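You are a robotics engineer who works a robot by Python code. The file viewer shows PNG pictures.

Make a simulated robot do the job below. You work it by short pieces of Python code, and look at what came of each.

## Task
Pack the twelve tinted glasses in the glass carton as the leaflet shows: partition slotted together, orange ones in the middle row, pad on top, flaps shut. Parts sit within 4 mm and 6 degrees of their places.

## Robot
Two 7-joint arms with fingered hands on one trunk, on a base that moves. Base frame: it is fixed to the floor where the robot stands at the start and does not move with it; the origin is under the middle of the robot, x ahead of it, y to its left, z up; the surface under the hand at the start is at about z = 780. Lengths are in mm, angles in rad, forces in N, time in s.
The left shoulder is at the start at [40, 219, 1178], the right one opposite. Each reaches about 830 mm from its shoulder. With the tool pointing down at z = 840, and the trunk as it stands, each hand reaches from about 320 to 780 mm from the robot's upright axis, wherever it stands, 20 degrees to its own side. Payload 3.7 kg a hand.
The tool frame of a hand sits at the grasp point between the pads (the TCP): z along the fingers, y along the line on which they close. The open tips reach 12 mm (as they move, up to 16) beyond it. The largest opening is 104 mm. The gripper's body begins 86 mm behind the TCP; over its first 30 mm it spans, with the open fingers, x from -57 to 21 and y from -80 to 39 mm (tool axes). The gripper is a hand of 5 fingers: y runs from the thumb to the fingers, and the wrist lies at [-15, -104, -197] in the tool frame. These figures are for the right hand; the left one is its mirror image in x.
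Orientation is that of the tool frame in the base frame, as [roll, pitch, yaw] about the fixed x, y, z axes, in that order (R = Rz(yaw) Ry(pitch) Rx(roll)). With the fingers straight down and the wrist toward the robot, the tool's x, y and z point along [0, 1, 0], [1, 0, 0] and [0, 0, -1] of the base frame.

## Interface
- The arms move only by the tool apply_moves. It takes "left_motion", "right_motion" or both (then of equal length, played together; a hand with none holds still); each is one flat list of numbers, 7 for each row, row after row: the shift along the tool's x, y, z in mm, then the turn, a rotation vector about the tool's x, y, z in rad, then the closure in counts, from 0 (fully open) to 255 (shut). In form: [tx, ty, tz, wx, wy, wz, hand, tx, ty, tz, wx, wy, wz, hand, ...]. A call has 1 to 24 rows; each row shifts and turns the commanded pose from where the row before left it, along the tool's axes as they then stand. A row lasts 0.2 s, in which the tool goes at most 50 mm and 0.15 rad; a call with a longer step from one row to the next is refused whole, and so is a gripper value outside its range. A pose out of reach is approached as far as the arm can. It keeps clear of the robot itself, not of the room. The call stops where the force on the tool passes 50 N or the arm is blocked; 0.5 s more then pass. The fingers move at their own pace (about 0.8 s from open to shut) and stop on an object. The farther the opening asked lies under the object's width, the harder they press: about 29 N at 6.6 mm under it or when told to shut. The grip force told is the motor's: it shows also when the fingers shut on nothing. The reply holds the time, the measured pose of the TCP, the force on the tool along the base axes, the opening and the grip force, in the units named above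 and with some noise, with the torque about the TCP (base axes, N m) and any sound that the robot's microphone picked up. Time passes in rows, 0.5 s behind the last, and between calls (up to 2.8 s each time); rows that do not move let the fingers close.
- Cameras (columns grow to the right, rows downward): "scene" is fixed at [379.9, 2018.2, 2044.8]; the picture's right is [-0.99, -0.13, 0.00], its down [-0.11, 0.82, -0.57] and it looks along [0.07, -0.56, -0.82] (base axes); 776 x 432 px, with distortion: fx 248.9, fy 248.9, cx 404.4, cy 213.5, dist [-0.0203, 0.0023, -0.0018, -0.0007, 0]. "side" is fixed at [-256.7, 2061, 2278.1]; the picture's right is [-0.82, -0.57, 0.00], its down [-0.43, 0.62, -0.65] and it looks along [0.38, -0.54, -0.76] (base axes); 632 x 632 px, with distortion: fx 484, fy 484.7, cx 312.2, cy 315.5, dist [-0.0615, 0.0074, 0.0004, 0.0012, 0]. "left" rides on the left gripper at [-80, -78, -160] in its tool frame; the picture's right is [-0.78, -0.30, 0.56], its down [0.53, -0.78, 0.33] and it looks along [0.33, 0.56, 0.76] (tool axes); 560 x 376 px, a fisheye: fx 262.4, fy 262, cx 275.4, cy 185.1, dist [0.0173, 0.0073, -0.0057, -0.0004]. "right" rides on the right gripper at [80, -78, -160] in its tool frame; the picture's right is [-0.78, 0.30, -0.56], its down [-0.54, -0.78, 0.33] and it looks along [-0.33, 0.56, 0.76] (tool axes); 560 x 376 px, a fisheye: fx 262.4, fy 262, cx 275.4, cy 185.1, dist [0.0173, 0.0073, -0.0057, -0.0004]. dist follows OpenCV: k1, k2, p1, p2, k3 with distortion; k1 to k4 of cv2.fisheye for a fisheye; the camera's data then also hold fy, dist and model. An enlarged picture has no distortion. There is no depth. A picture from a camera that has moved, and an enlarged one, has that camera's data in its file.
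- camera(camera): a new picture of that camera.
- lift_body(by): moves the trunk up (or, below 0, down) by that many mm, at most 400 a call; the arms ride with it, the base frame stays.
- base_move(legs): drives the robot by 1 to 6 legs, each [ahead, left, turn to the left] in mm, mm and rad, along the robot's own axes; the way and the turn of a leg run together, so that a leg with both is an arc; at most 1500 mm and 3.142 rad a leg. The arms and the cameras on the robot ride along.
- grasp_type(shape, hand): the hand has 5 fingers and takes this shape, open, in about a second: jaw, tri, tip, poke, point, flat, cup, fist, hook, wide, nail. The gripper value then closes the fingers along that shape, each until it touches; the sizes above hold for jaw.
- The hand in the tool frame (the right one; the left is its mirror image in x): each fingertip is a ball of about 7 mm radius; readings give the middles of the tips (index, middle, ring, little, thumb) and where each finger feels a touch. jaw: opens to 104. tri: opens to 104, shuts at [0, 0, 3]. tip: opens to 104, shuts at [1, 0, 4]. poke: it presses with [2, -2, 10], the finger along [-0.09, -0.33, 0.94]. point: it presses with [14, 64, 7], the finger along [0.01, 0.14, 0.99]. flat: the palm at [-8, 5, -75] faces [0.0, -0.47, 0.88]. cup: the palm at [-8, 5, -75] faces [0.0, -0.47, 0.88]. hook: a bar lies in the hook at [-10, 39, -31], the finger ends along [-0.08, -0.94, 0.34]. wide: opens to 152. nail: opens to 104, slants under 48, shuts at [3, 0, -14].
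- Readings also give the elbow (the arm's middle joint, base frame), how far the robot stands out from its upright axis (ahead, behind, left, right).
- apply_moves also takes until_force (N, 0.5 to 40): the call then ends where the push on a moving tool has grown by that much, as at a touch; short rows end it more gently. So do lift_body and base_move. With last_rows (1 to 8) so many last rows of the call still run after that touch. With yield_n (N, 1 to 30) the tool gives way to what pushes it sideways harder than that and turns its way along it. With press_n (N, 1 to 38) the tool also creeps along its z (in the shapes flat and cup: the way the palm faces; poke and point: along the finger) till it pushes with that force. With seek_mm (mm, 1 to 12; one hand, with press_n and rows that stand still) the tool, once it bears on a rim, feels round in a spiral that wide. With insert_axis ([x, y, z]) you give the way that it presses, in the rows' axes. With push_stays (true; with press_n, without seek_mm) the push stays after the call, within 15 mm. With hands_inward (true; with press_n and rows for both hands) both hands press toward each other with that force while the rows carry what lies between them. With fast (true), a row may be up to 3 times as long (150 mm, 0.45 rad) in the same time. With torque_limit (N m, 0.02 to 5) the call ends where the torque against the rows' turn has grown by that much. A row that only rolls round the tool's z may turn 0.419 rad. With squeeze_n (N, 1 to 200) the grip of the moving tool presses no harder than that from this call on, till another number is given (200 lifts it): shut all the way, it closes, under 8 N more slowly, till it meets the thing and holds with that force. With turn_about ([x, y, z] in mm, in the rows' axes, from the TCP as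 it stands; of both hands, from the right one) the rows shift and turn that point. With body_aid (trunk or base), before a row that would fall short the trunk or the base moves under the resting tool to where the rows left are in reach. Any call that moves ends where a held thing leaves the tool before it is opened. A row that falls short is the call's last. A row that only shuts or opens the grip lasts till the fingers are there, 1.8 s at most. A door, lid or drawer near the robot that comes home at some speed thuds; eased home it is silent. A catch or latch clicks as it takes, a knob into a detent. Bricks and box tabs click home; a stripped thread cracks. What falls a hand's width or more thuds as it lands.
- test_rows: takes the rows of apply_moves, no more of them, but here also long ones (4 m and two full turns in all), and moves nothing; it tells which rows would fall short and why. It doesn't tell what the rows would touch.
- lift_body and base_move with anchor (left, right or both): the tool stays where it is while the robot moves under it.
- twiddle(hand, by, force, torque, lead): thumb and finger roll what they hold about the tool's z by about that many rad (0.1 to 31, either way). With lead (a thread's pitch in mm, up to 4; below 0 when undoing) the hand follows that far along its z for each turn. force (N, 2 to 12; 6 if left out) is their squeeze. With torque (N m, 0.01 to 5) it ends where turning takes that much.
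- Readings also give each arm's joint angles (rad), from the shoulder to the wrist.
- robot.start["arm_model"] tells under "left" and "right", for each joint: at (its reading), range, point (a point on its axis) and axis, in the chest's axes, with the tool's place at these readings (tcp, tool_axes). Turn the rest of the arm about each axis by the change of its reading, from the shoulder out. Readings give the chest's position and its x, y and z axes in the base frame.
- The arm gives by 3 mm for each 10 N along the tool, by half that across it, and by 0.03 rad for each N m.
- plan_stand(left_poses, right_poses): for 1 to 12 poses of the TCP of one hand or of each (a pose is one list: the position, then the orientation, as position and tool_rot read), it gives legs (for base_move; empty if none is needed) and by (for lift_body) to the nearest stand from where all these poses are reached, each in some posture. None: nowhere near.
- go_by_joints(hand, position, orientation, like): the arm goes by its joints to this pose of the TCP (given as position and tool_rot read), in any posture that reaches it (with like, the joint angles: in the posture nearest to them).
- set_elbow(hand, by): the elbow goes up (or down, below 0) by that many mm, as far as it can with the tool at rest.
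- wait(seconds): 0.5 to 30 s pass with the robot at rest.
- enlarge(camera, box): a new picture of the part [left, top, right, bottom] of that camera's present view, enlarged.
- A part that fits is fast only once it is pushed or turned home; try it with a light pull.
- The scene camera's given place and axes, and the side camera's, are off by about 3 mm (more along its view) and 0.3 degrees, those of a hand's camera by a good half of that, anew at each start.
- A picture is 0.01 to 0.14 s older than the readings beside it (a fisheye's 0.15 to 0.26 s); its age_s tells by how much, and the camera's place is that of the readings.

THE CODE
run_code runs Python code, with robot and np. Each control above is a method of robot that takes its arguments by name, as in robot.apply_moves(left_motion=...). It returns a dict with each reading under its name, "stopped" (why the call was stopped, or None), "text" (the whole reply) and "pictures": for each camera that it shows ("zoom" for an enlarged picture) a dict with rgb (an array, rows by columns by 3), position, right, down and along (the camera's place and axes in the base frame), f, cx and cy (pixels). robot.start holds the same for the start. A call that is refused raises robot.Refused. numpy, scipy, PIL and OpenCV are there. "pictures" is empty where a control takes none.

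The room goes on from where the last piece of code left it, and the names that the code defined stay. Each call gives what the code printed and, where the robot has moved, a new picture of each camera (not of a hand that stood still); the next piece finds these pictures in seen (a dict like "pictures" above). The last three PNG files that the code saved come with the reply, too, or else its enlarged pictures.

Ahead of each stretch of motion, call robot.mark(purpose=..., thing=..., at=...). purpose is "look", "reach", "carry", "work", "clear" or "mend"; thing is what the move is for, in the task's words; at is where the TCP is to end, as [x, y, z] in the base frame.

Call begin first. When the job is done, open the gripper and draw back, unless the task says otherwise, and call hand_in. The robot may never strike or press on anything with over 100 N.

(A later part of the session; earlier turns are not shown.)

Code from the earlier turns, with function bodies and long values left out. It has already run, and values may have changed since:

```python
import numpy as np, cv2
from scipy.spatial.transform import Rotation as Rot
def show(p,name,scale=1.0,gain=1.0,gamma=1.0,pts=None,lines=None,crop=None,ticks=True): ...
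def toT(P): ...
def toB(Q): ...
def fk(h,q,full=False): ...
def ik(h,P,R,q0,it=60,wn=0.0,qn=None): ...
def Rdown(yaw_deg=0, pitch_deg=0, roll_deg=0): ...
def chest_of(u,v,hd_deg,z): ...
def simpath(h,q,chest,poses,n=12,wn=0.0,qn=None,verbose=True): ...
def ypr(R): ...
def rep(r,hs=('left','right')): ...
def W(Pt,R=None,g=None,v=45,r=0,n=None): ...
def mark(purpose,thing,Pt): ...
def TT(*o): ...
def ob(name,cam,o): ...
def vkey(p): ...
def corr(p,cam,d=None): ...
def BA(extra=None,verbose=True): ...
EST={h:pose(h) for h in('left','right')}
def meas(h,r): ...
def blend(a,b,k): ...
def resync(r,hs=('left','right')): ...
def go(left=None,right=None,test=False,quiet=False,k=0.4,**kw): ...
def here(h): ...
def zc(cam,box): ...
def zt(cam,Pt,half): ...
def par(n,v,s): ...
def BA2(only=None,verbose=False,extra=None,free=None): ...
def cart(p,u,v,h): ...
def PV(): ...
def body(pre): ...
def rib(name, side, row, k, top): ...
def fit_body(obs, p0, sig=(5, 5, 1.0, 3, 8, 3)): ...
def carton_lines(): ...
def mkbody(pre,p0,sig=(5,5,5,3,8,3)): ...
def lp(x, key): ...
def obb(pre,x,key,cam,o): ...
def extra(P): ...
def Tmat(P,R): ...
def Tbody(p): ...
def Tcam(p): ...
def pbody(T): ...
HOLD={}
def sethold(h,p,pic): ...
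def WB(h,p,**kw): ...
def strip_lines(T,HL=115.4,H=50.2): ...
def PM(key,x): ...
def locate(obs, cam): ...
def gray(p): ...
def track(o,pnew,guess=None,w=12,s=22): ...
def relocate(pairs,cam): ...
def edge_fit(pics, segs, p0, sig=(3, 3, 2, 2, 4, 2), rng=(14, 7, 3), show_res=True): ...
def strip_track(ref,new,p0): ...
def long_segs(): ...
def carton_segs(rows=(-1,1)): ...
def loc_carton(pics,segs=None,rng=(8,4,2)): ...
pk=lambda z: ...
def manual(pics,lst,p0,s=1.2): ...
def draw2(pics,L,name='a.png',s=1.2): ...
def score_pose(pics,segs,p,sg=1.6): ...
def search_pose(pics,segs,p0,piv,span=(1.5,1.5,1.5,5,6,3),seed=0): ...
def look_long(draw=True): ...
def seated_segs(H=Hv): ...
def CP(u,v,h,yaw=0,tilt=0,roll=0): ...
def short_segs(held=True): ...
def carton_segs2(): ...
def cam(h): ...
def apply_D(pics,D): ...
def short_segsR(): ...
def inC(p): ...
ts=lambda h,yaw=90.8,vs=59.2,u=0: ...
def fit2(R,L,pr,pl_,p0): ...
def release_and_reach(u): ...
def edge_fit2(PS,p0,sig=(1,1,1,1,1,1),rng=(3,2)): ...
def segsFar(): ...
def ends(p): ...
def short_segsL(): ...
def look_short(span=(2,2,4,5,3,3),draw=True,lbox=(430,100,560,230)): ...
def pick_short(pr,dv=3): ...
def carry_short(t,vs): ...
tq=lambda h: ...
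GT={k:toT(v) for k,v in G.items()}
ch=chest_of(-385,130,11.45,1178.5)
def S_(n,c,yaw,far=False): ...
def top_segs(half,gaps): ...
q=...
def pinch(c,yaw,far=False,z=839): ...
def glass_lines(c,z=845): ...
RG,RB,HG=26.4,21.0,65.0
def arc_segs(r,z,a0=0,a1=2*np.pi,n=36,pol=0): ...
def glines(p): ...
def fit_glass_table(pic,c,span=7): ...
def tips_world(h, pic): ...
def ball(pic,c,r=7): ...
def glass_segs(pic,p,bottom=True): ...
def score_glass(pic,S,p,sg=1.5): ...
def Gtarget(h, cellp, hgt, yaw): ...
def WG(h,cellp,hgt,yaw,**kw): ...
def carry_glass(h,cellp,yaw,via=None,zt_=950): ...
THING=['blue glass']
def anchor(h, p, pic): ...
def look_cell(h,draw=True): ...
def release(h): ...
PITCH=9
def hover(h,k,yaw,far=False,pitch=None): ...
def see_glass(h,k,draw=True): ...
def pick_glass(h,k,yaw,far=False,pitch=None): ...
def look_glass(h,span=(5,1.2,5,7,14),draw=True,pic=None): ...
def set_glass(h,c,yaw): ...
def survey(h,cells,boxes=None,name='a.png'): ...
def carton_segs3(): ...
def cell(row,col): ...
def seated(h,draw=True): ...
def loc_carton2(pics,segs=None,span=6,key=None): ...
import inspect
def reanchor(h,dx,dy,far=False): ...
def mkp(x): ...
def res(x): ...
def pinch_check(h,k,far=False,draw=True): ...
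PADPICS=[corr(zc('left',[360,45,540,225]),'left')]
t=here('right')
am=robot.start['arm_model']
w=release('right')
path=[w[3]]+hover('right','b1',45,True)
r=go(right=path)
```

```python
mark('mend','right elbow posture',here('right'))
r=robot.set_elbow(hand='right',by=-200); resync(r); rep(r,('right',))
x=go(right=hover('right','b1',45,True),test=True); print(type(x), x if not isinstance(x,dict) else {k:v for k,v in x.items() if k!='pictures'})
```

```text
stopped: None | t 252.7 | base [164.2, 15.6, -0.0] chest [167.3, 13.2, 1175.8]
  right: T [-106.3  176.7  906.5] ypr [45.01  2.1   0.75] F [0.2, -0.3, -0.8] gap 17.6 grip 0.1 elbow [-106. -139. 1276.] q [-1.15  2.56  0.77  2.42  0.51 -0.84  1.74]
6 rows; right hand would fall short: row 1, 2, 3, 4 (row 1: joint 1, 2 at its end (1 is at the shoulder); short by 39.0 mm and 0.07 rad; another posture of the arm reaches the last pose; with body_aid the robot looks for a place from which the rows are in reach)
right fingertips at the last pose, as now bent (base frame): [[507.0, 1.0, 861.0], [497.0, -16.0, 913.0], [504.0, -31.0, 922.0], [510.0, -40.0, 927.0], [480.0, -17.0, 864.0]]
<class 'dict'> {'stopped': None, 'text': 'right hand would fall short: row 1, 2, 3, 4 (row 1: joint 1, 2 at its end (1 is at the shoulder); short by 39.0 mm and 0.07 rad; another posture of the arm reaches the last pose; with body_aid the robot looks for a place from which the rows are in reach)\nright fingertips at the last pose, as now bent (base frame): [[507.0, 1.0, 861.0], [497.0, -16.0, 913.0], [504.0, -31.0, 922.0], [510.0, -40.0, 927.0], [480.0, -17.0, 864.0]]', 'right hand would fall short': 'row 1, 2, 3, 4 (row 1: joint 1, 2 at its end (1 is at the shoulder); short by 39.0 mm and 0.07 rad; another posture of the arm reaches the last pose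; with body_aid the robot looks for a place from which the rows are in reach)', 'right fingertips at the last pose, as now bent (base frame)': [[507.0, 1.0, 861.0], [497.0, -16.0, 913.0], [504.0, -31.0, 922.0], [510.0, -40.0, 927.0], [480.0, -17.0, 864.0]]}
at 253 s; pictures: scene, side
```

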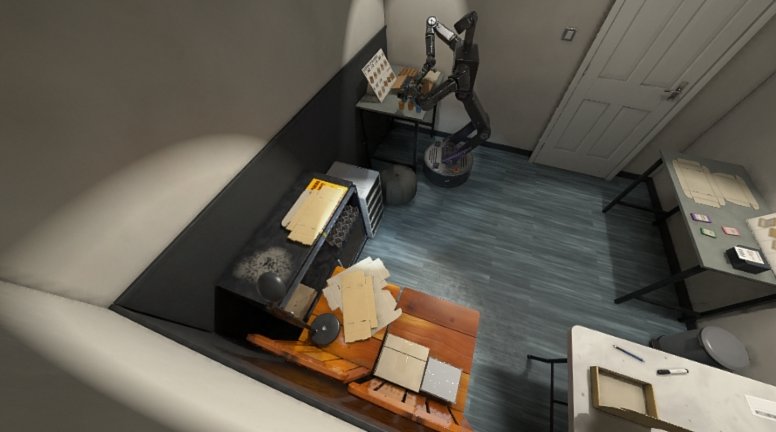

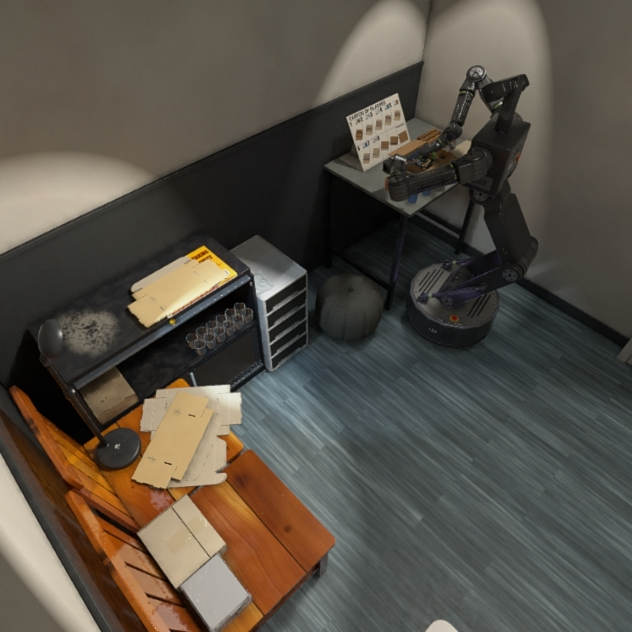

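```python
from scipy.spatial import cKDTree
def handpts(h,Pt,R):
    s=1 if h=='right' else -1
    g=np.array([[x,y,z] for x in np.linspace(-58,24,8) for y in np.linspace(-58,45,9) for z in np.linspace(-129,-35,7)]+[[x,y,z] for x in(-8,8) for y in np.linspace(-30,30,5) for z in(-20,0,10)])
    sph=np.array([[a,b,c] for a in(-1,0,1) for b in(-1,0,1) for c in(-1,0,1) if (a,b,c)!=(0,0,0)],float); sph/=np.linalg.norm(sph,axis=1)[:,None]
    g=np.vstack([g]+[np.array([-15,-50-54*k,-115-82*k])+48*sph for k in np.linspace(0,1,4)]+[np.array([80,-78,-160])+22*sph]); g[:,0]*=s
    return toT(toB(np.array(Pt,float))+g@R.T)
def hgap(Pl,Rl,Pr,Rr): return cKDTree(handpts('left',Pl,Rl)).query(handpts('right',Pr,Rr))[0].min()
def ok_(**kw):
    x=go(test=True,**kw); return 'fall short' not in x['text']
for k,yaw in [('b3',45),('b3',65),('b3',85),('b4',45),('b4',70)]:
    print(k,yaw,'gap',[round(hgap(here('left'),EST['left'][1],pinch(GT[k],yaw,True,z),Rdown(yaw,-3))) for z in(838,905,945)])
    tp=pinch(GT[k],yaw,True,838)
    ok_(right=hover('right',k,yaw,True)+[W(tp,v=10),W(tp+[0,0,107],v=22),W([-20,-200,945],Rdown(45,-10)),W([-38,-71,945],Rdown(45,-10)),W([-38,-71,843],Rdown(45,-10))])
```

```text
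b3 45 gap [32, 35, 37]
31 rows; right hand would fall short: row 1, 2, 3, 4, 5, 8, 9, 10 (row 1: joint 1, 2 at its end (1 is at the shoulder); short by 24.0 mm and 0.035 rad; another posture of the arm reaches the last pose; with body_aid the robot looks for a place from which the rows are in reach)
right fingertips at the last pose, as now bent (base frame): [[550.0, -392.0, 939.0], [546.0, -406.0, 993.0], [553.0, -420.0, 1002.0], [559.0, -429.0, 1007.0], [524.0, -409.0, 946.0]]
b3 65 gap [36, 38, 40]
32 rows; right hand would fall short: row 2, 3, 4, 5, 6, 9, 10, 11 (row 2: joint 1, 2 at its end (1 is at the shoulder); short by 11.0 mm and 0.052 rad; another posture of the arm reaches the last pose; with body_aid the robot looks for a place from which the rows are in reach)
right fingertips at the last pose, as now bent (base frame): [[555.0, -350.0, 939.0], [551.0, -364.0, 993.0], [559.0, -378.0, 1002.0], [566.0, -387.0, 1007.0], [530.0, -369.0, 945.0]]
b3 85 gap [28, 32, 36]
34 rows; right hand would fall short: row 4, 5, 6, 7, 8, 11, 12, 13 (row 4: joint 1, 2 at its end (1 is at the shoulder); short by 6.0 mm and 0.07 rad; another posture of the arm reaches the last pose; with body_aid the robot looks for a place from which the rows are in reach)
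right fingertips at the last pose, as now bent (base frame): [[560.0, -264.0, 939.0], [558.0, -280.0, 993.0], [569.0, -292.0, 1002.0], [578.0, -300.0, 1007.0], [539.0, -288.0, 945.0]]
b4 45 gap [50, 54, 60]
32 rows; right hand would fall short: row 1, 2, 3, 4, 5, 6, 9, 10, 11 (row 1: joint 1, 2 at its end (1 is at the shoulder); short by 11.0 mm and 0.0 rad; another posture of the arm reaches the last pose; with body_aid the robot looks for a place from which the rows are in reach)
right fingertips at the last pose, as now bent (base frame): [[571.0, -352.0, 940.0], [565.0, -366.0, 993.0], [573.0, -380.0, 1002.0], [579.0, -390.0, 1008.0], [544.0, -369.0, 945.0]]
b4 70 gap [23, 28, 34]
32 rows; right hand would fall short: row 2, 3, 4, 5, 6, 9, 10, 11 (row 2: joint 1, 2 at its end (1 is at the shoulder); short by 20.0 mm and 0.07 rad; another posture of the arm reaches the last pose; with body_aid the robot looks for a place from which the rows are in reach)
right fingertips at the last pose, as now bent (base frame): [[568.0, -350.0, 939.0], [564.0, -364.0, 993.0], [573.0, -378.0, 1002.0], [580.0, -387.0, 1007.0], [544.0, -369.0, 945.0]]
at 253 s; pictures: scene, side
```

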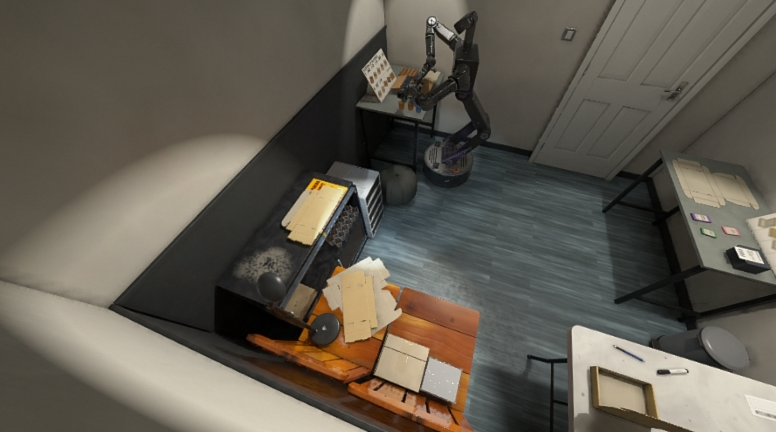

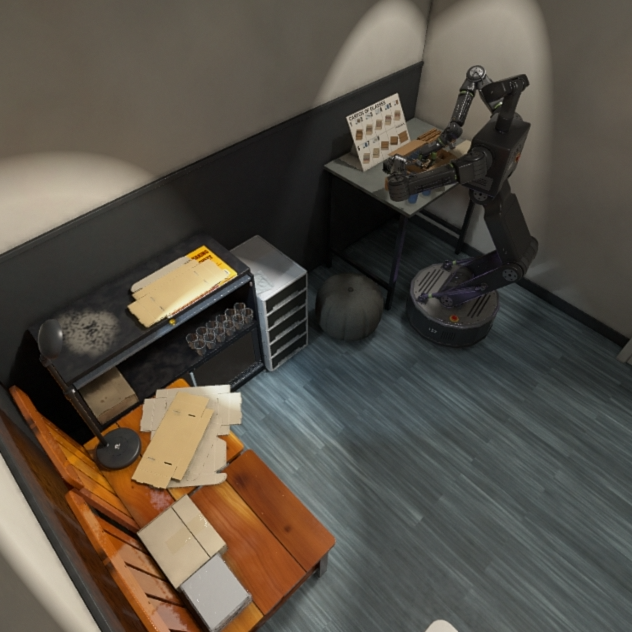

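```python
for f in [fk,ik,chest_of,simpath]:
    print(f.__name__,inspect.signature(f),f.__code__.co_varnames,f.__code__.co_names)
ch=chest_of(r); print(ch)
q=np.array(r['right_joint angles']); print(fk('right',q))
print(robot.start['arm_model']['right'])
```

```text
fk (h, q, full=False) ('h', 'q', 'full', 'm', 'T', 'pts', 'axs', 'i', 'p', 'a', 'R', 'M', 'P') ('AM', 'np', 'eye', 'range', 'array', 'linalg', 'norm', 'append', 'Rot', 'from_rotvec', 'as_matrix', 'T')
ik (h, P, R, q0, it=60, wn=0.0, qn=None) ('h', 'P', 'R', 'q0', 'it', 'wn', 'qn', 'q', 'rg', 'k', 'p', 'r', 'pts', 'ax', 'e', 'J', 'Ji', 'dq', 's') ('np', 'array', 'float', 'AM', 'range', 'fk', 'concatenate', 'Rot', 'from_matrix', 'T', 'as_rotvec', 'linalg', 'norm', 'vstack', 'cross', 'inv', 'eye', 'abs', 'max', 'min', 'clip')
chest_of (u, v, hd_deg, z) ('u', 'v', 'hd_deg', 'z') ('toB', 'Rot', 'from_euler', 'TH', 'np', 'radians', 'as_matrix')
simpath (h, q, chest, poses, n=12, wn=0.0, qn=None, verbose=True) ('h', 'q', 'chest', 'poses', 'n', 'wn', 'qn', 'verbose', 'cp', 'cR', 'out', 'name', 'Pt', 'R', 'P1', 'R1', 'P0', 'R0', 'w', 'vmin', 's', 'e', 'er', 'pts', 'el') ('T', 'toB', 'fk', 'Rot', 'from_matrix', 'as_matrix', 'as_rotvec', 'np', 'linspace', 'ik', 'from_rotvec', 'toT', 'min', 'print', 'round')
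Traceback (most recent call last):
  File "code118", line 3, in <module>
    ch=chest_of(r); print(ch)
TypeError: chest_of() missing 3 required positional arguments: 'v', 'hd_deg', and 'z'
at 253 s; pictures: none, as the robot has not moved
```

```python
CP0=np.array(r['chest position']); CR0=np.array(r['chest axes']).T
def fkT(h,q,cp=None,cR=None):
    cp=CP0 if cp is None else cp; cR=CR0 if cR is None else cR
    p,R,pts,ax=fk(h,q,True); return toT(cp+cR@p),cR@R,toT(cp+np.array(pts)@cR.T)
def ikT(h,Pt,R,q0,cp=None,cR=None,**kw):
    cp=CP0 if cp is None else cp; cR=CR0 if cR is None else cR
    return ik(h,cR.T@(toB(np.array(Pt,float))-cp),cR.T@R,q0,**kw)
q=np.array(r['right_joint angles']); P,R,pts=fkT('right',q); print(P.round(1),ypr(R),pts.round(0))
print(robot.start['arm_model']['right']['at'],robot.start['arm_model']['right']['range'])
print(ikT('right',[-20,-200,930],Rdown(20,0),[1.0,0.6,1.3,1.9,-0.5,-1.0,-0.8]))
print(ikT('right',[-20,-200,930],Rdown(20,0),q))
```

```text
[-107.5  177.4  907.2] [44.91  2.11  0.68] [[-401.   37. 1177.]
 [-388.  -30. 1177.]
 [-306.  -67. 1209.]
 [-106. -139. 1275.]
 [-115.  -63. 1217.]
 [-174.   86. 1100.]
 [-150.  111. 1058.]]
[0.36792, 1.24425, 0.32289, 2.22844, 1.33605, -1.7832, 0.53425] [[-1.15192, 2.96706], [-0.40143, 2.56563], [-2.56563, 2.56563], [0.03491, 2.51327], [-2.86234, 2.86234], [-2.00713, 2.00713], [-3.00197, 3.00197]]
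(array([ 1.27576912, -0.09402012,  1.51068874,  2.03525681, -0.70022175,
       -1.98713   , -1.87743691]), np.float64(0.45643888748489475), np.float64(0.0020735697354918817))
(array([-0.17608151,  2.24841145, -0.65375235,  2.03560748,  0.84660723,
        0.08693071,  1.12600871]), np.float64(0.00020433086284657426), np.float64(1.0706466018210019e-06))
at 253 s; pictures: none, as the robot has not moved
```

```python
RNG=np.array(robot.start['arm_model']['right']['range'])
def postures(h,Pt,R,n=150,seed=0,cp=None,cR=None):
    rs=np.random.RandomState(seed); out=[]; rg=np.array(robot.start['arm_model'][h]['range'])
    for i in range(n):
        q0=rg[:,0]+(rg[:,1]-rg[:,0])*rs.rand(7); qq,e,er=ikT(h,Pt,R,q0,cp,cR)
        if e<0.5 and er<0.003 and all(np.abs(qq-o).max()>0.15 for o in out): out.append(qq)
    return out
def jpath(h,q0,q1):
    A=[fkT(h,q0+(q1-q0)*s) for s in np.linspace(0,1,21)]; P=np.array([a[0] for a in A]); E=np.array([a[2][3] for a in A])
    d=(P[-1]-P[0]); d/=np.linalg.norm(d); dev=np.linalg.norm((P-P[0])-np.outer((P-P[0])@d,d),axis=1).max()
    return dev,P[:,2].min(),P[:,2].max(),E[:,1].min(),P
WAIT=([-20,-200,935],Rdown(20,0))
S=[s for s in postures('right',*WAIT,n=300) if s[1]<1.57]
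for s in sorted(S,key=lambda s:np.abs(s-q).max())[:25]:
    dev,z0,z1,ev,P=jpath('right',q,s); print(s.round(2),'elbow',fkT('right',s)[2][3].round(0),'dev',round(dev),'z',round(z0),round(z1),'elbow v',round(ev))
```

```text
[-1.12  1.27  1.07  2.04  1.39 -0.93  0.06] elbow [-390. -345. 1135.] dev 78 z 907 943 elbow v -346
[-0.95  1.24  0.96  2.04  1.36 -0.99  0.05] elbow [-391. -342. 1117.] dev 86 z 907 954 elbow v -345
[-0.53  1.08  0.72  2.04  1.26 -1.23 -0.02] elbow [-386. -322. 1051.] dev 114 z 907 992 elbow v -341
[-0.35  0.97  0.67  2.04  1.19 -1.37 -0.08] elbow [-376. -303. 1014.] dev 130 z 907 1014 elbow v -341
[-0.19  0.84  0.66  2.04  1.11 -1.53 -0.15] elbow [-360. -275.  976.] dev 149 z 907 1039 elbow v -340
[-0.03  0.7   0.68  2.04  1.   -1.7  -0.25] elbow [-336. -238.  942.] dev 171 z 907 1069 elbow v -340
[ 0.23  0.45  0.76  2.04  0.75 -1.97 -0.48] elbow [-282. -164.  908.] dev 216 z 907 1126 elbow v -340
[-0.17  0.83  0.66  2.04 -2.04  1.55  2.98] elbow [-358. -272.  972.] dev 206 z 907 1110 elbow v -340
[ 1.48 -0.09  1.65  2.04  2.27  1.85  1.11] elbow [ -80.   42. 1145.] dev 722 z 907 1557 elbow v -340
[ 0.06  0.61  0.7   2.04 -2.22  1.8   2.83] elbow [-319. -214.  926.] dev 232 z 907 1139 elbow v -340
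[ 1.3  -0.09  1.51  2.04  2.42  1.99  1.25] elbow [ -89.   40. 1092.] dev 700 z 907 1548 elbow v -340
[ 0.24  0.44  0.77  2.04 -2.42  1.99  2.65] elbow [-278. -159.  907.] dev 258 z 907 1167 elbow v -340
[ 1.8  -0.02  1.91  2.04  2.04  1.55  0.91] elbow [ -81.   20. 1244.] dev 758 z 885 1570 elbow v -340
[1.99 0.06 2.04 2.04 1.94 1.35 0.83] elbow [ -94.   -7. 1296.] dev 778 z 869 1575 elbow v -341
[2.14 0.15 2.16 2.04 1.85 1.17 0.76] elbow [-113.  -39. 1337.] dev 794 z 855 1580 elbow v -341
[2.29 0.26 2.25 2.04 1.77 0.98 0.71] elbow [-138.  -77. 1368.] dev 809 z 841 1588 elbow v -342
[2.48 0.42 2.36 2.04 1.67 0.73 0.66] elbow [-178. -131. 1393.] dev 825 z 823 1597 elbow v -343
[ 1.3  -0.09  1.51  2.04 -0.72 -1.99 -1.89] elbow [ -90.   40. 1092.] dev 528 z 907 1467 elbow v -340
[ 1.51 -0.09  1.68  2.04 -0.9  -1.82 -2.05] elbow [ -79.   41. 1154.] dev 596 z 907 1524 elbow v -340
[ 1.87  0.    1.96  2.04 -1.14 -1.48 -2.26] elbow [ -85.   11. 1264.] dev 710 z 888 1604 elbow v -341
[ 2.05  0.09  2.09  2.04 -1.24 -1.28 -2.34] elbow [-101.  -19. 1313.] dev 762 z 870 1632 elbow v -341
[ 2.24  0.22  2.22  2.04 -1.34 -1.04 -2.42] elbow [-129.  -63. 1358.] dev 815 z 842 1658 elbow v -341
[ 2.82  0.74  2.47  2.04 -1.76 -0.27 -2.44] elbow [-258. -231. 1387.] dev 905 z 771 1677 elbow v -345
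at 253 s; pictures: none, as the robot has not moved
```

```python
like,_,_=ikT('right',*WAIT,[-0.19,0.84,0.66,2.04,1.11,-1.53,-0.15])
for s in np.linspace(0,1,11):
    P,R,pts=fkT('right',q+(like-q)*s); H=handpts('right',P,R)
    print(P.round(0),ypr(R).round(0),'elbow',pts[3].round(0),'hand minz',round(H[:,2].min()),'leaflet gap',round((203+0.53*(H[:,2]-781)-H[:,0]).min()*0.88),'left gap',round(hgap(here('left'),EST['left'][1],P,R)))
for name,Pt,R in [('b1',pinch(GT['b1'],45,True,866),Rdown(45,-3)),('b3',pinch(GT['b3'],45,True,866),Rdown(45,-3)),('23',[-38,-71,843],Rdown(45,-10))]:
    print(name)
    for s in sorted([s for s in postures('right',Pt,R,n=80) if s[1]<1.57 and s[4]>-0.5 and s[5]<0.3],key=lambda s:s[0])[::2]: print('  ',s.round(2),fkT('right',s)[2][3].round(0))
```

```text
[-108.  177.  907.] [45.  2.  1.] elbow [-106. -139. 1275.] hand minz 896 leaflet gap 285 left gap 101
[-35. 126. 942.] [38.  7. -8.] elbow [-134. -190. 1284.] hand minz 928 leaflet gap 251 left gap 118
[ 18.  64. 978.] [ 32.  10. -15.] elbow [-169. -236. 1281.] hand minz 961 leaflet gap 226 left gap 190
[  49.   -5. 1009.] [ 25.  12. -20.] elbow [-207. -275. 1268.] hand minz 991 leaflet gap 214 left gap 244
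[  61.  -72. 1031.] [ 19.  12. -22.] elbow [-245. -306. 1244.] hand minz 1012 leaflet gap 213 left gap 286
[  57. -132. 1039.] [ 13.  11. -23.] elbow [-281. -328. 1211.] hand minz 1021 leaflet gap 219 left gap 329
[  43. -181. 1034.] [  9.   8. -21.] elbow [-312. -339. 1169.] hand minz 1018 leaflet gap 228 left gap 368
[  24. -213. 1017.] [  8.   5. -18.] elbow [-336. -339. 1122.] hand minz 1003 leaflet gap 237 left gap 401
[   6. -227.  992.] [  9.   1. -13.] elbow [-353. -328. 1072.] hand minz 980 leaflet gap 241 left gap 425
[ -10. -222.  963.] [13. -1. -7.] elbow [-361. -307. 1023.] hand minz 952 leaflet gap 240 left gap 440
[ -20. -200.  935.] [20.  0. -0.] elbow [-360. -275.  976.] hand minz 925 leaflet gap 230 left gap 446
b1
   [-0.1  -0.38 -0.37  2.34 -0.2  -1.79 -0.45] [-422.   89.  884.]
   [ 0.09 -0.01 -0.55  2.34  0.05 -1.82  0.01] [-347.   -9.  862.]
   [ 0.36  0.32 -0.82  2.34  0.31 -1.74  0.47] [-252.  -91.  896.]
   [ 0.79  0.56 -1.25  2.34  0.5  -1.54  0.92] [-158. -139.  986.]
   [ 1.73  0.42 -2.19  2.34  0.59 -1.05  1.7 ] [ -77.  -85. 1212.]
b3
   [ 0.21 -0.38 -0.09  2.06 -0.08 -1.78 -0.54] [-332.  103.  894.]
   [ 0.39  0.2  -0.51  2.06  0.39 -1.68  0.12] [-244.  -57.  894.]
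   [ 0.77  0.58 -1.02  2.06  0.66 -1.4   0.6 ] [-160. -146.  988.]
   [ 1.51  0.65 -1.88  2.06  0.81 -0.95  1.11] [ -95. -152. 1155.]
   [ 1.96  0.38 -2.45  2.06  0.68 -0.59  1.66] [ -90.  -76. 1278.]
23
   [-0.02  0.92  0.02  2.06  1.06 -1.39 -0.19] [-321. -274.  984.]
   [ 0.06  0.49  0.27  2.06  0.81 -1.77 -0.47] [-322. -173.  901.]
   [ 0.27  1.35 -0.57  2.06  1.24 -0.95  0.02] [-290. -324. 1106.]
   [ 1.57  1.43 -2.01  2.06  1.3  -0.72  0.12] [-265. -324. 1169.]
at 253 s; pictures: none, as the robot has not moved
```

```python
def byjoints(h,Pt,R,like):
    r=robot.go_by_joints(hand=h,position=[float(x) for x in toB(np.array(Pt,float))],orientation=[float(x) for x in Rot.from_matrix(R).as_euler('xyz')],like=[float(x) for x in like]); resync(r); rep(r,(h,)); return r
mark('clear','right hand, to make room over the carton',WAIT[0])
r=byjoints('right',*WAIT,like)
```

```text
stopped: None | t 257.0 | base [164.2, 15.6, -0.0] chest [165.8, 13.0, 1177.2]
  right: T [ -20.3 -199.7  934.5] ypr [19.83 -0.21  0.29] F [0.6, -0.3, 0.0] gap 17.6 grip 0.1 elbow [-359. -280.  981.] q [-0.2   0.86  0.66  2.05  1.12 -1.53 -0.13]
at 257 s; pictures: scene, right, side
```

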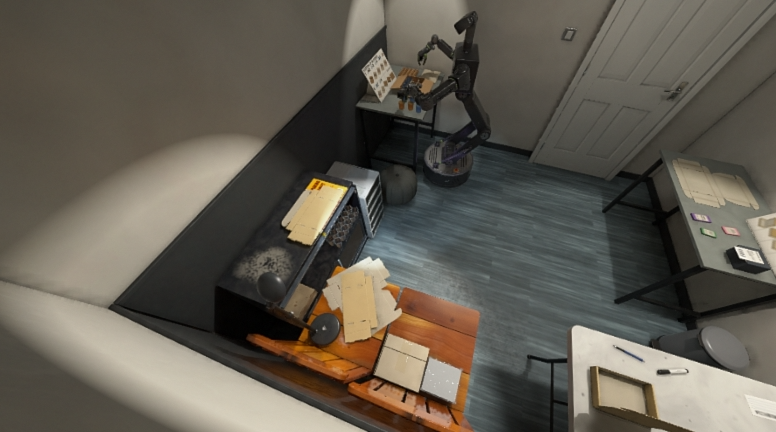

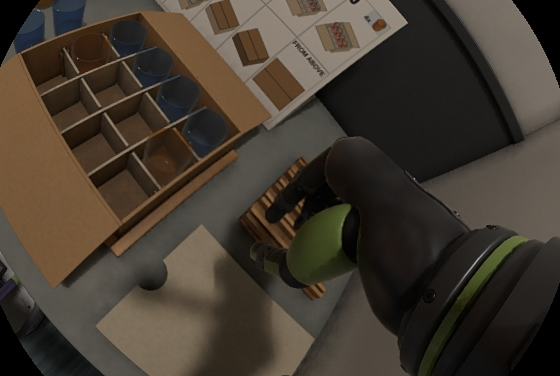

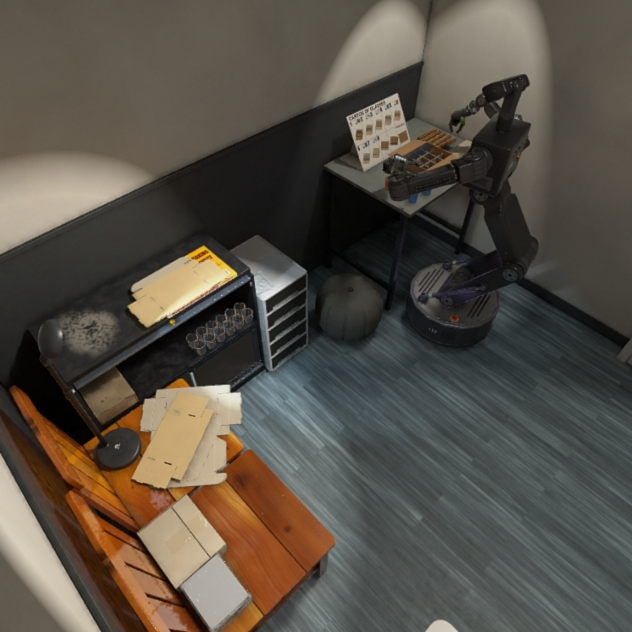

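```python
PADPICS.append(corr(zc('right',[85,205,325,376]),'right'))
def pick2(h,k,yaw,far=False,z=837.5):
    tp=pinch(GT[k],yaw,far,z); R=Rdown(yaw,PITCH if not far else -3); mark('reach',THING[0],tp)
    r=go(**{h:[W(tp+[0,0,16],R,n=2),W(tp,v=5)]},until_force=2.5,quiet=True)
    if r['stopped']: rep(r,(h,)); return False
    r=go(**{h:[W(tp,g=255,n=2),W(tp,n=2)]},squeeze_n=10,quiet=True); print('touch',r.get(h+'_touch'),'gap',r[h+'_finger_gap'],'grip',r[h+'_finger_force'],'tips',r[h+'_fingertips'][0],r[h+'_fingertips'][4])
    d=pinch_check(h,k,far); tc=r.get(h+'_touch')
    return bool(tc) and tc[0] is not None and tc[4] is not None and np.linalg.norm(d)<4.5
print(see_glass('left','o2',draw=False))
ok=pick2('left','o2',-40); print(ok)
```

```text
n per pic [219] inl 128
o2 seen [ -0.9 311.1 780.9] was [ -1.9 311.3] use [ -1.3 311.9]
True
touch [[-1.8, 3.3, 4.4], None, None, None, [-1.5, -1.0, 3.0]] gap 0.0 grip 9.9 tips [-3.0, 7.2, 3.7] [-0.1, -5.4, 2.5]
at pinch [0.6 0.2] 103
True
at 261 s; pictures: scene, left, side, a.png
```

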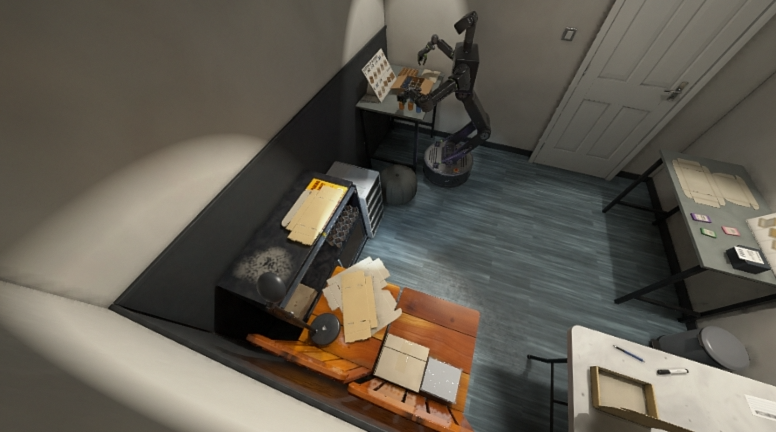

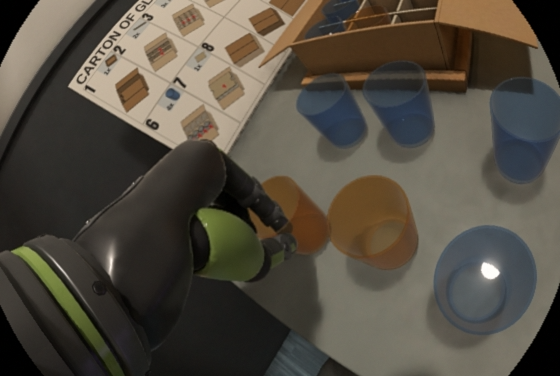

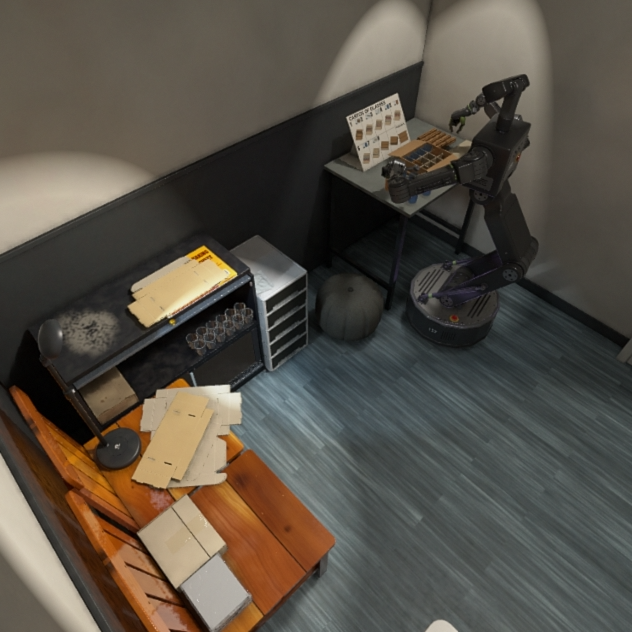

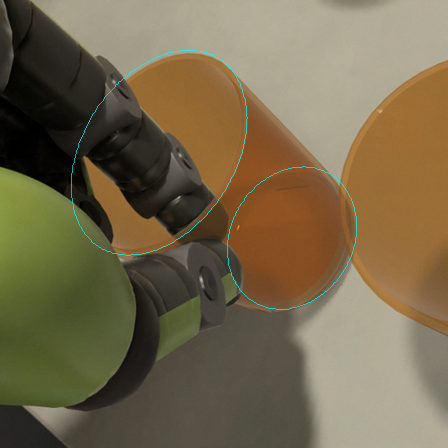

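```python
def lift_check(h,cellp,yaw,dz=20):
    t=here(h); mark('carry',THING[0],Gtarget(h,cellp,0,yaw)[0])
    r=go(**{h:[W(t+[0,0,dz],v=8),W(t+[0,0,dz],n=2)]},quiet=True); print('touch',r.get(h+'_touch'),'gap',r[h+'_finger_gap'],'tips',r[h+'_fingertips'][0],r[h+'_fingertips'][4])
    p,z=look_glass(h,span=(7,1.5,8,9,14)); print('rim over TCP',round(HG-(np.linalg.inv(HOLD[h])@np.array([0,0,0,1.]))[2],1))
lift_check('left',cell(1,2),-45)
```

```text
touch [[-1.6, 3.3, 3.9], None, None, None, [-2.2, 0.4, 3.2]] gap 0.0 tips [-3.0, 7.2, 3.7] [-0.1, -5.4, 2.5]
glass [ -5.  313.7 798.8] tilt 5.3 | since pick [ 2.2 -0.1  0.6  1.3 -5.1] score 108
rim over TCP 8.0
at 262 s; pictures: scene, left, side, a.png
```

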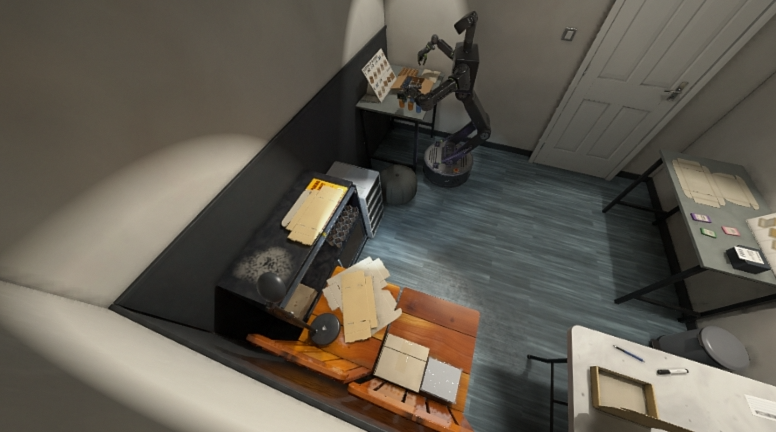

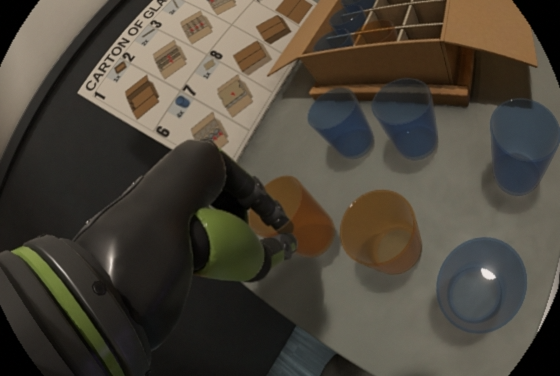

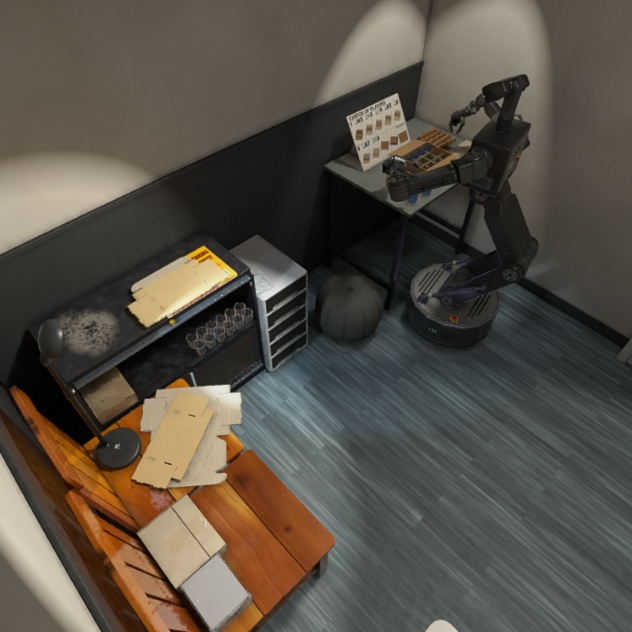

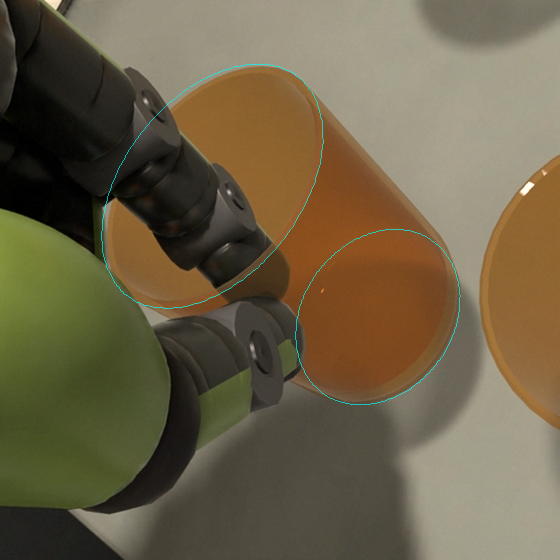

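```python
P,R=Gtarget('left',cell(1,2),58,-45); print('gap to right hand',hgap(P+[0,0,40],R,here('right'),EST['right'][1]))
r=carry_glass('left',cell(1,2),-45,zt_=945)
look_cell('left')
```

```text
gap to right hand 113.65419066749512
stopped: None | t 265.7 | base [164.2, 15.6, -0.0] chest [165.8, 10.6, 1175.9]
   left_mean force [0.02, -0.05, -0.83]
   left_touch [[-1.5, 3.1, 2.4], None, None, None, [-3.0, -0.5, 4.1]]
   right_mean force [-0.15, -0.19, 0.17]
  left: T [-11.6  -8.1 900.3] ypr [-44.83  14.24  -1.3 ] F [0.5, 0.0, -1.3] gap 0.0 grip 9.8 elbow [-173.  397. 1074.] q [ 1.23 -0.12 -1.58  1.48  0.62 -0.87  0.85]
   est left [-12.3  -8.5 899.5] [-44.83  14.18  -1.3 ]
carton seen off by [ 0.83  0.21 -1.52 -0.08 -0.   -0.01] score 574
glass [  2.1 -29.3 843.4] tilt 2.1 | since pick [ 0.9  0.1  0.5  0.1 -7.1] score 110
in carton: base [ -1.4 -29.4  59.4] rim [  1.  -29.8 124.3]
at 266 s; pictures: scene, left, side, a.png
```

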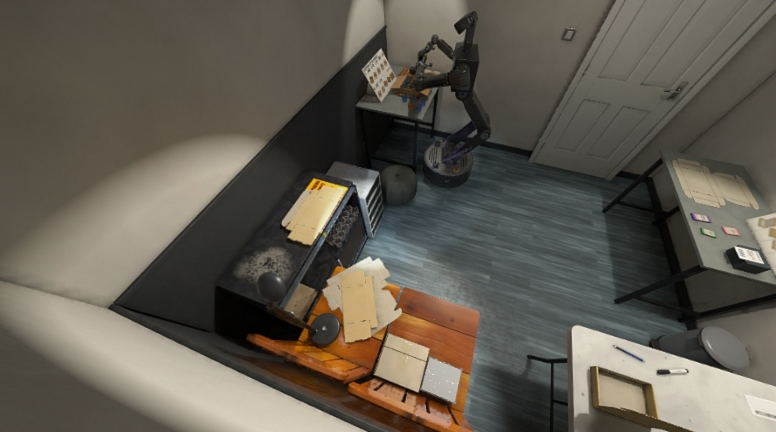

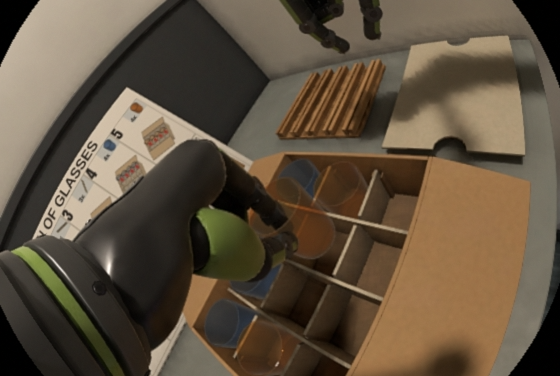

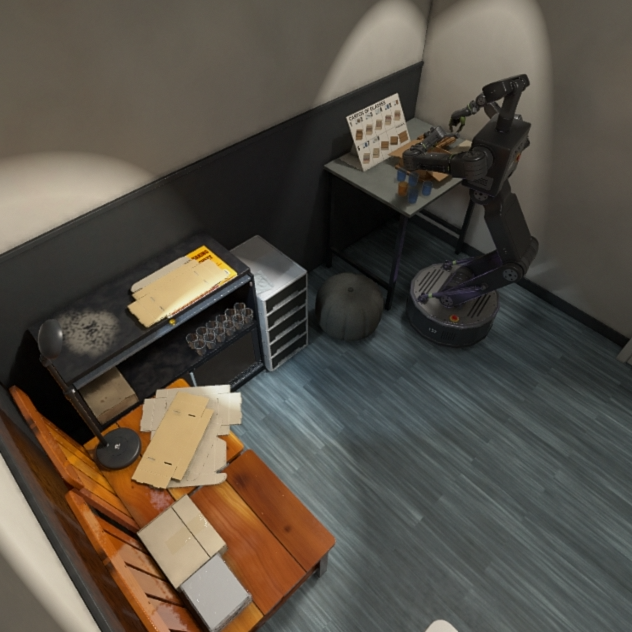

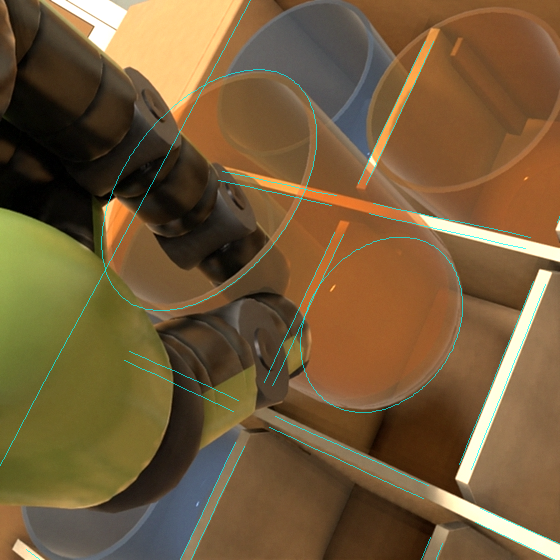

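```python
r=set_glass('left',cell(1,2),-45); b=seated('left')
```

```text
stopped: stopped in row 16 (left hand): the force on the tool changed by as much as was asked; the commanded pose now lies on the row's line, as far along as the tool got | t 269.5 | base [164.2, 15.6, -0.0] chest [165.6, 10.7, 1176.3]
   left_touch [[-1.8, 2.3, 3.0], None, None, None, [-2.5, -0.1, 4.3]]
  left: T [-13.3  -9.5 843.1] ypr [-45.2   16.02  -0.24] F [0.5, -0.3, 0.1] gap 0.4 grip 9.9 elbow [-194.  391. 1024.] q [ 1.07 -0.12 -1.6   1.4   0.44 -0.79  0.84]
   est left [-13.3  -9.5 843.1] [-45.2   16.02  -0.24]
carton seen off by [ 0.65  1.63 -0.17 -0.29  0.01 -0.01] score 344
in carton: base [ -0.5 -31.4   3.1] rim [ -0.4 -31.1  68.1]
at 270 s; pictures: scene, left, side, a.png
```

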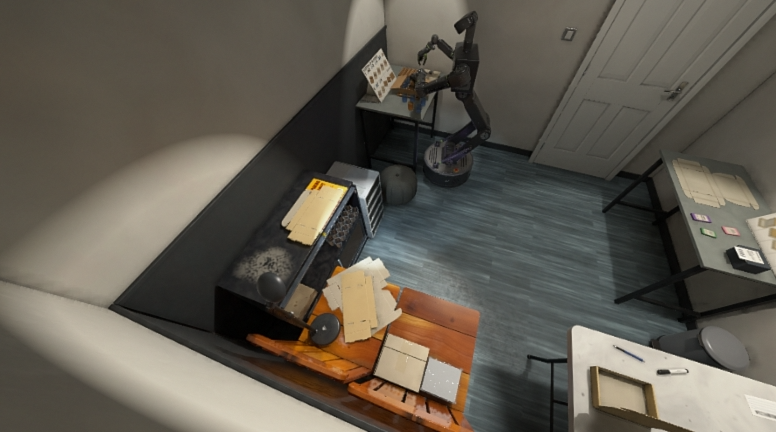

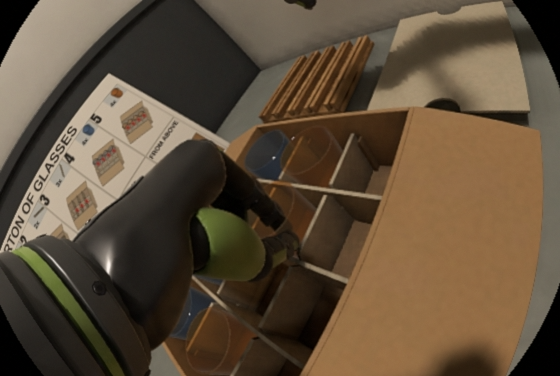

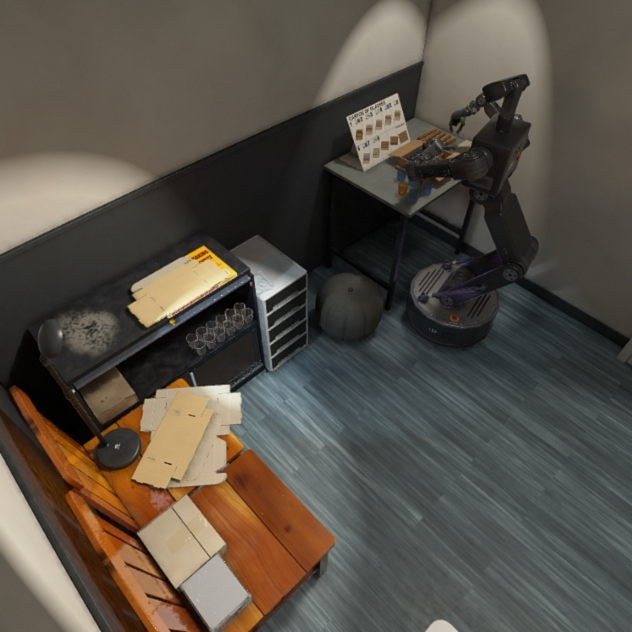

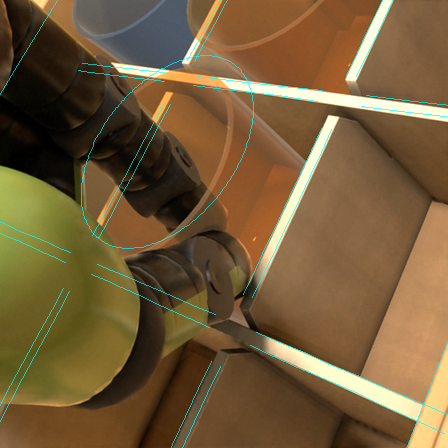

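```python
w=release('left'); path=[w[3]]+hover('left','o1',-45)
if ok_(left=w[:3]+path):
    r=go(left=w[:3],quiet=True); print(r['stopped'])
    mark('reach',THING[0],pinch(GT['o1'],-45))
    r=go(left=path)
    print(see_glass('left','o1'))
    survey('right',[(0,0),(0,1),(0,2),(0,3),(1,0),(1,2),(1,3)])
```

```text
19 rows; every row is in reach
left fingertips at the last pose, as now bent (base frame): [[562.0, 68.0, 864.0], [560.0, 89.0, 925.0], [573.0, 101.0, 930.0], [581.0, 110.0, 936.0], [555.0, 78.0, 864.0]]
None
stopped: None | t 274.2 | base [164.2, 15.6, -0.0] chest [164.6, 12.8, 1175.2]
   left_mean force [0.16, -0.04, 0.1]
   right_mean force [0.32, 0.27, 0.19]
  left: T [-95.3 315.5 866.1] ypr [-44.57   8.97   0.  ] F [-0.6, -0.9, 0.2] gap 17.5 grip 0.0 elbow [-330.  668. 1093.] q [ 1.17  0.9  -1.6   2.16  0.81 -0.69  0.51]
   est left [-94.6 314.1 866. ] [-44.83   8.99  -0.  ]
n per pic [232] inl 144
o1 seen [-78.3 296.2 779.9] was [-76.5 295.6] use [-78.6 297. ]
True
carton seen off by [-0.06  0.29 -0.34  0.06  0.   -0.  ] score 886
Lfar [29.5  0.   0.1]; Lnear [-29.7  -0.    0. ]; S59 [-0.  58.  89.7]; S0 [ 0.   0.4 89.4]; S-58 [ -0.  -58.9  88.9]; 
(0, 0) [-1.3  1.2] 66; (0, 1) [ 0.5 -2.7] 65; (0, 2) [ 1.3 -0.7] 65; (0, 3) [-0.6 -0.7] 64; (1, 0) [-4.5 -5.3] 62; (1, 2) [-0.6  2.8] 63; (1, 3) [0.1 0.6] 62;
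at 274 s; pictures: scene, left, side, b.png, a.png
```

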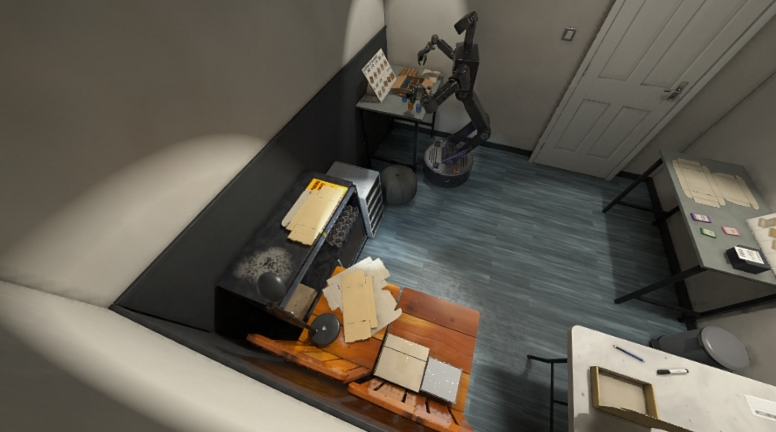

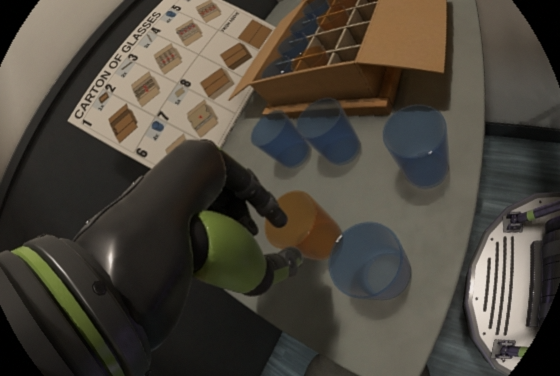

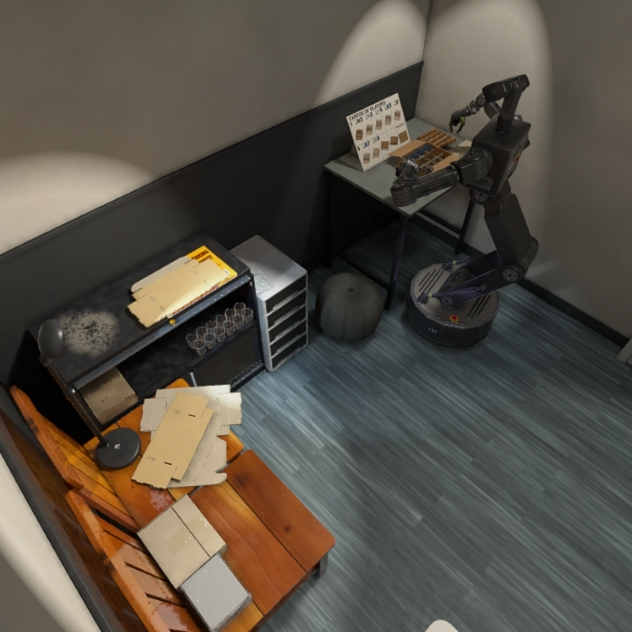

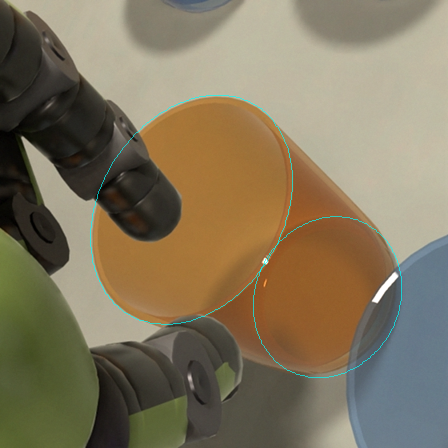

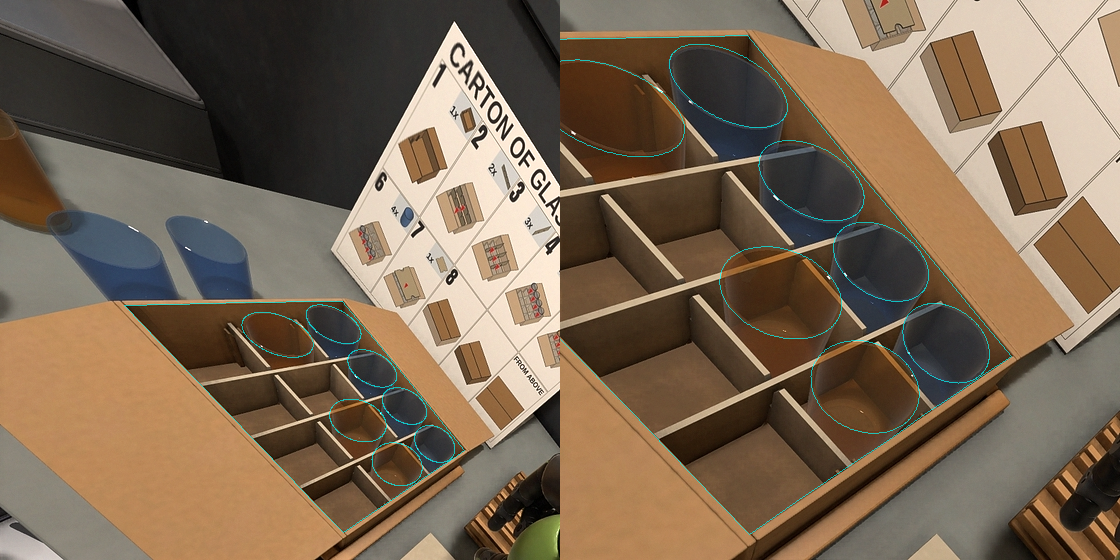

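```python
c=cell(1,0)
a=corr(zt('right',c+[0,0,45],38),'right'); b=corr(zt('left',c+[0,0,60],38),'left')
L=glines(np.array([*c,0,0,0.]))
show(a,'a.png',1.6,gain=2.4,lines=L[:1],ticks=False); show(b,'b.png',1.6,gain=2.2,lines=L[:1],ticks=False)
print(toT(a['position']),toT(b['position']))
```

```text
[-122.04045291 -152.48475394 1096.76218014] [-223.6665939   326.42665673 1009.3136164 ]
at 274 s; pictures: a.png, b.png
```

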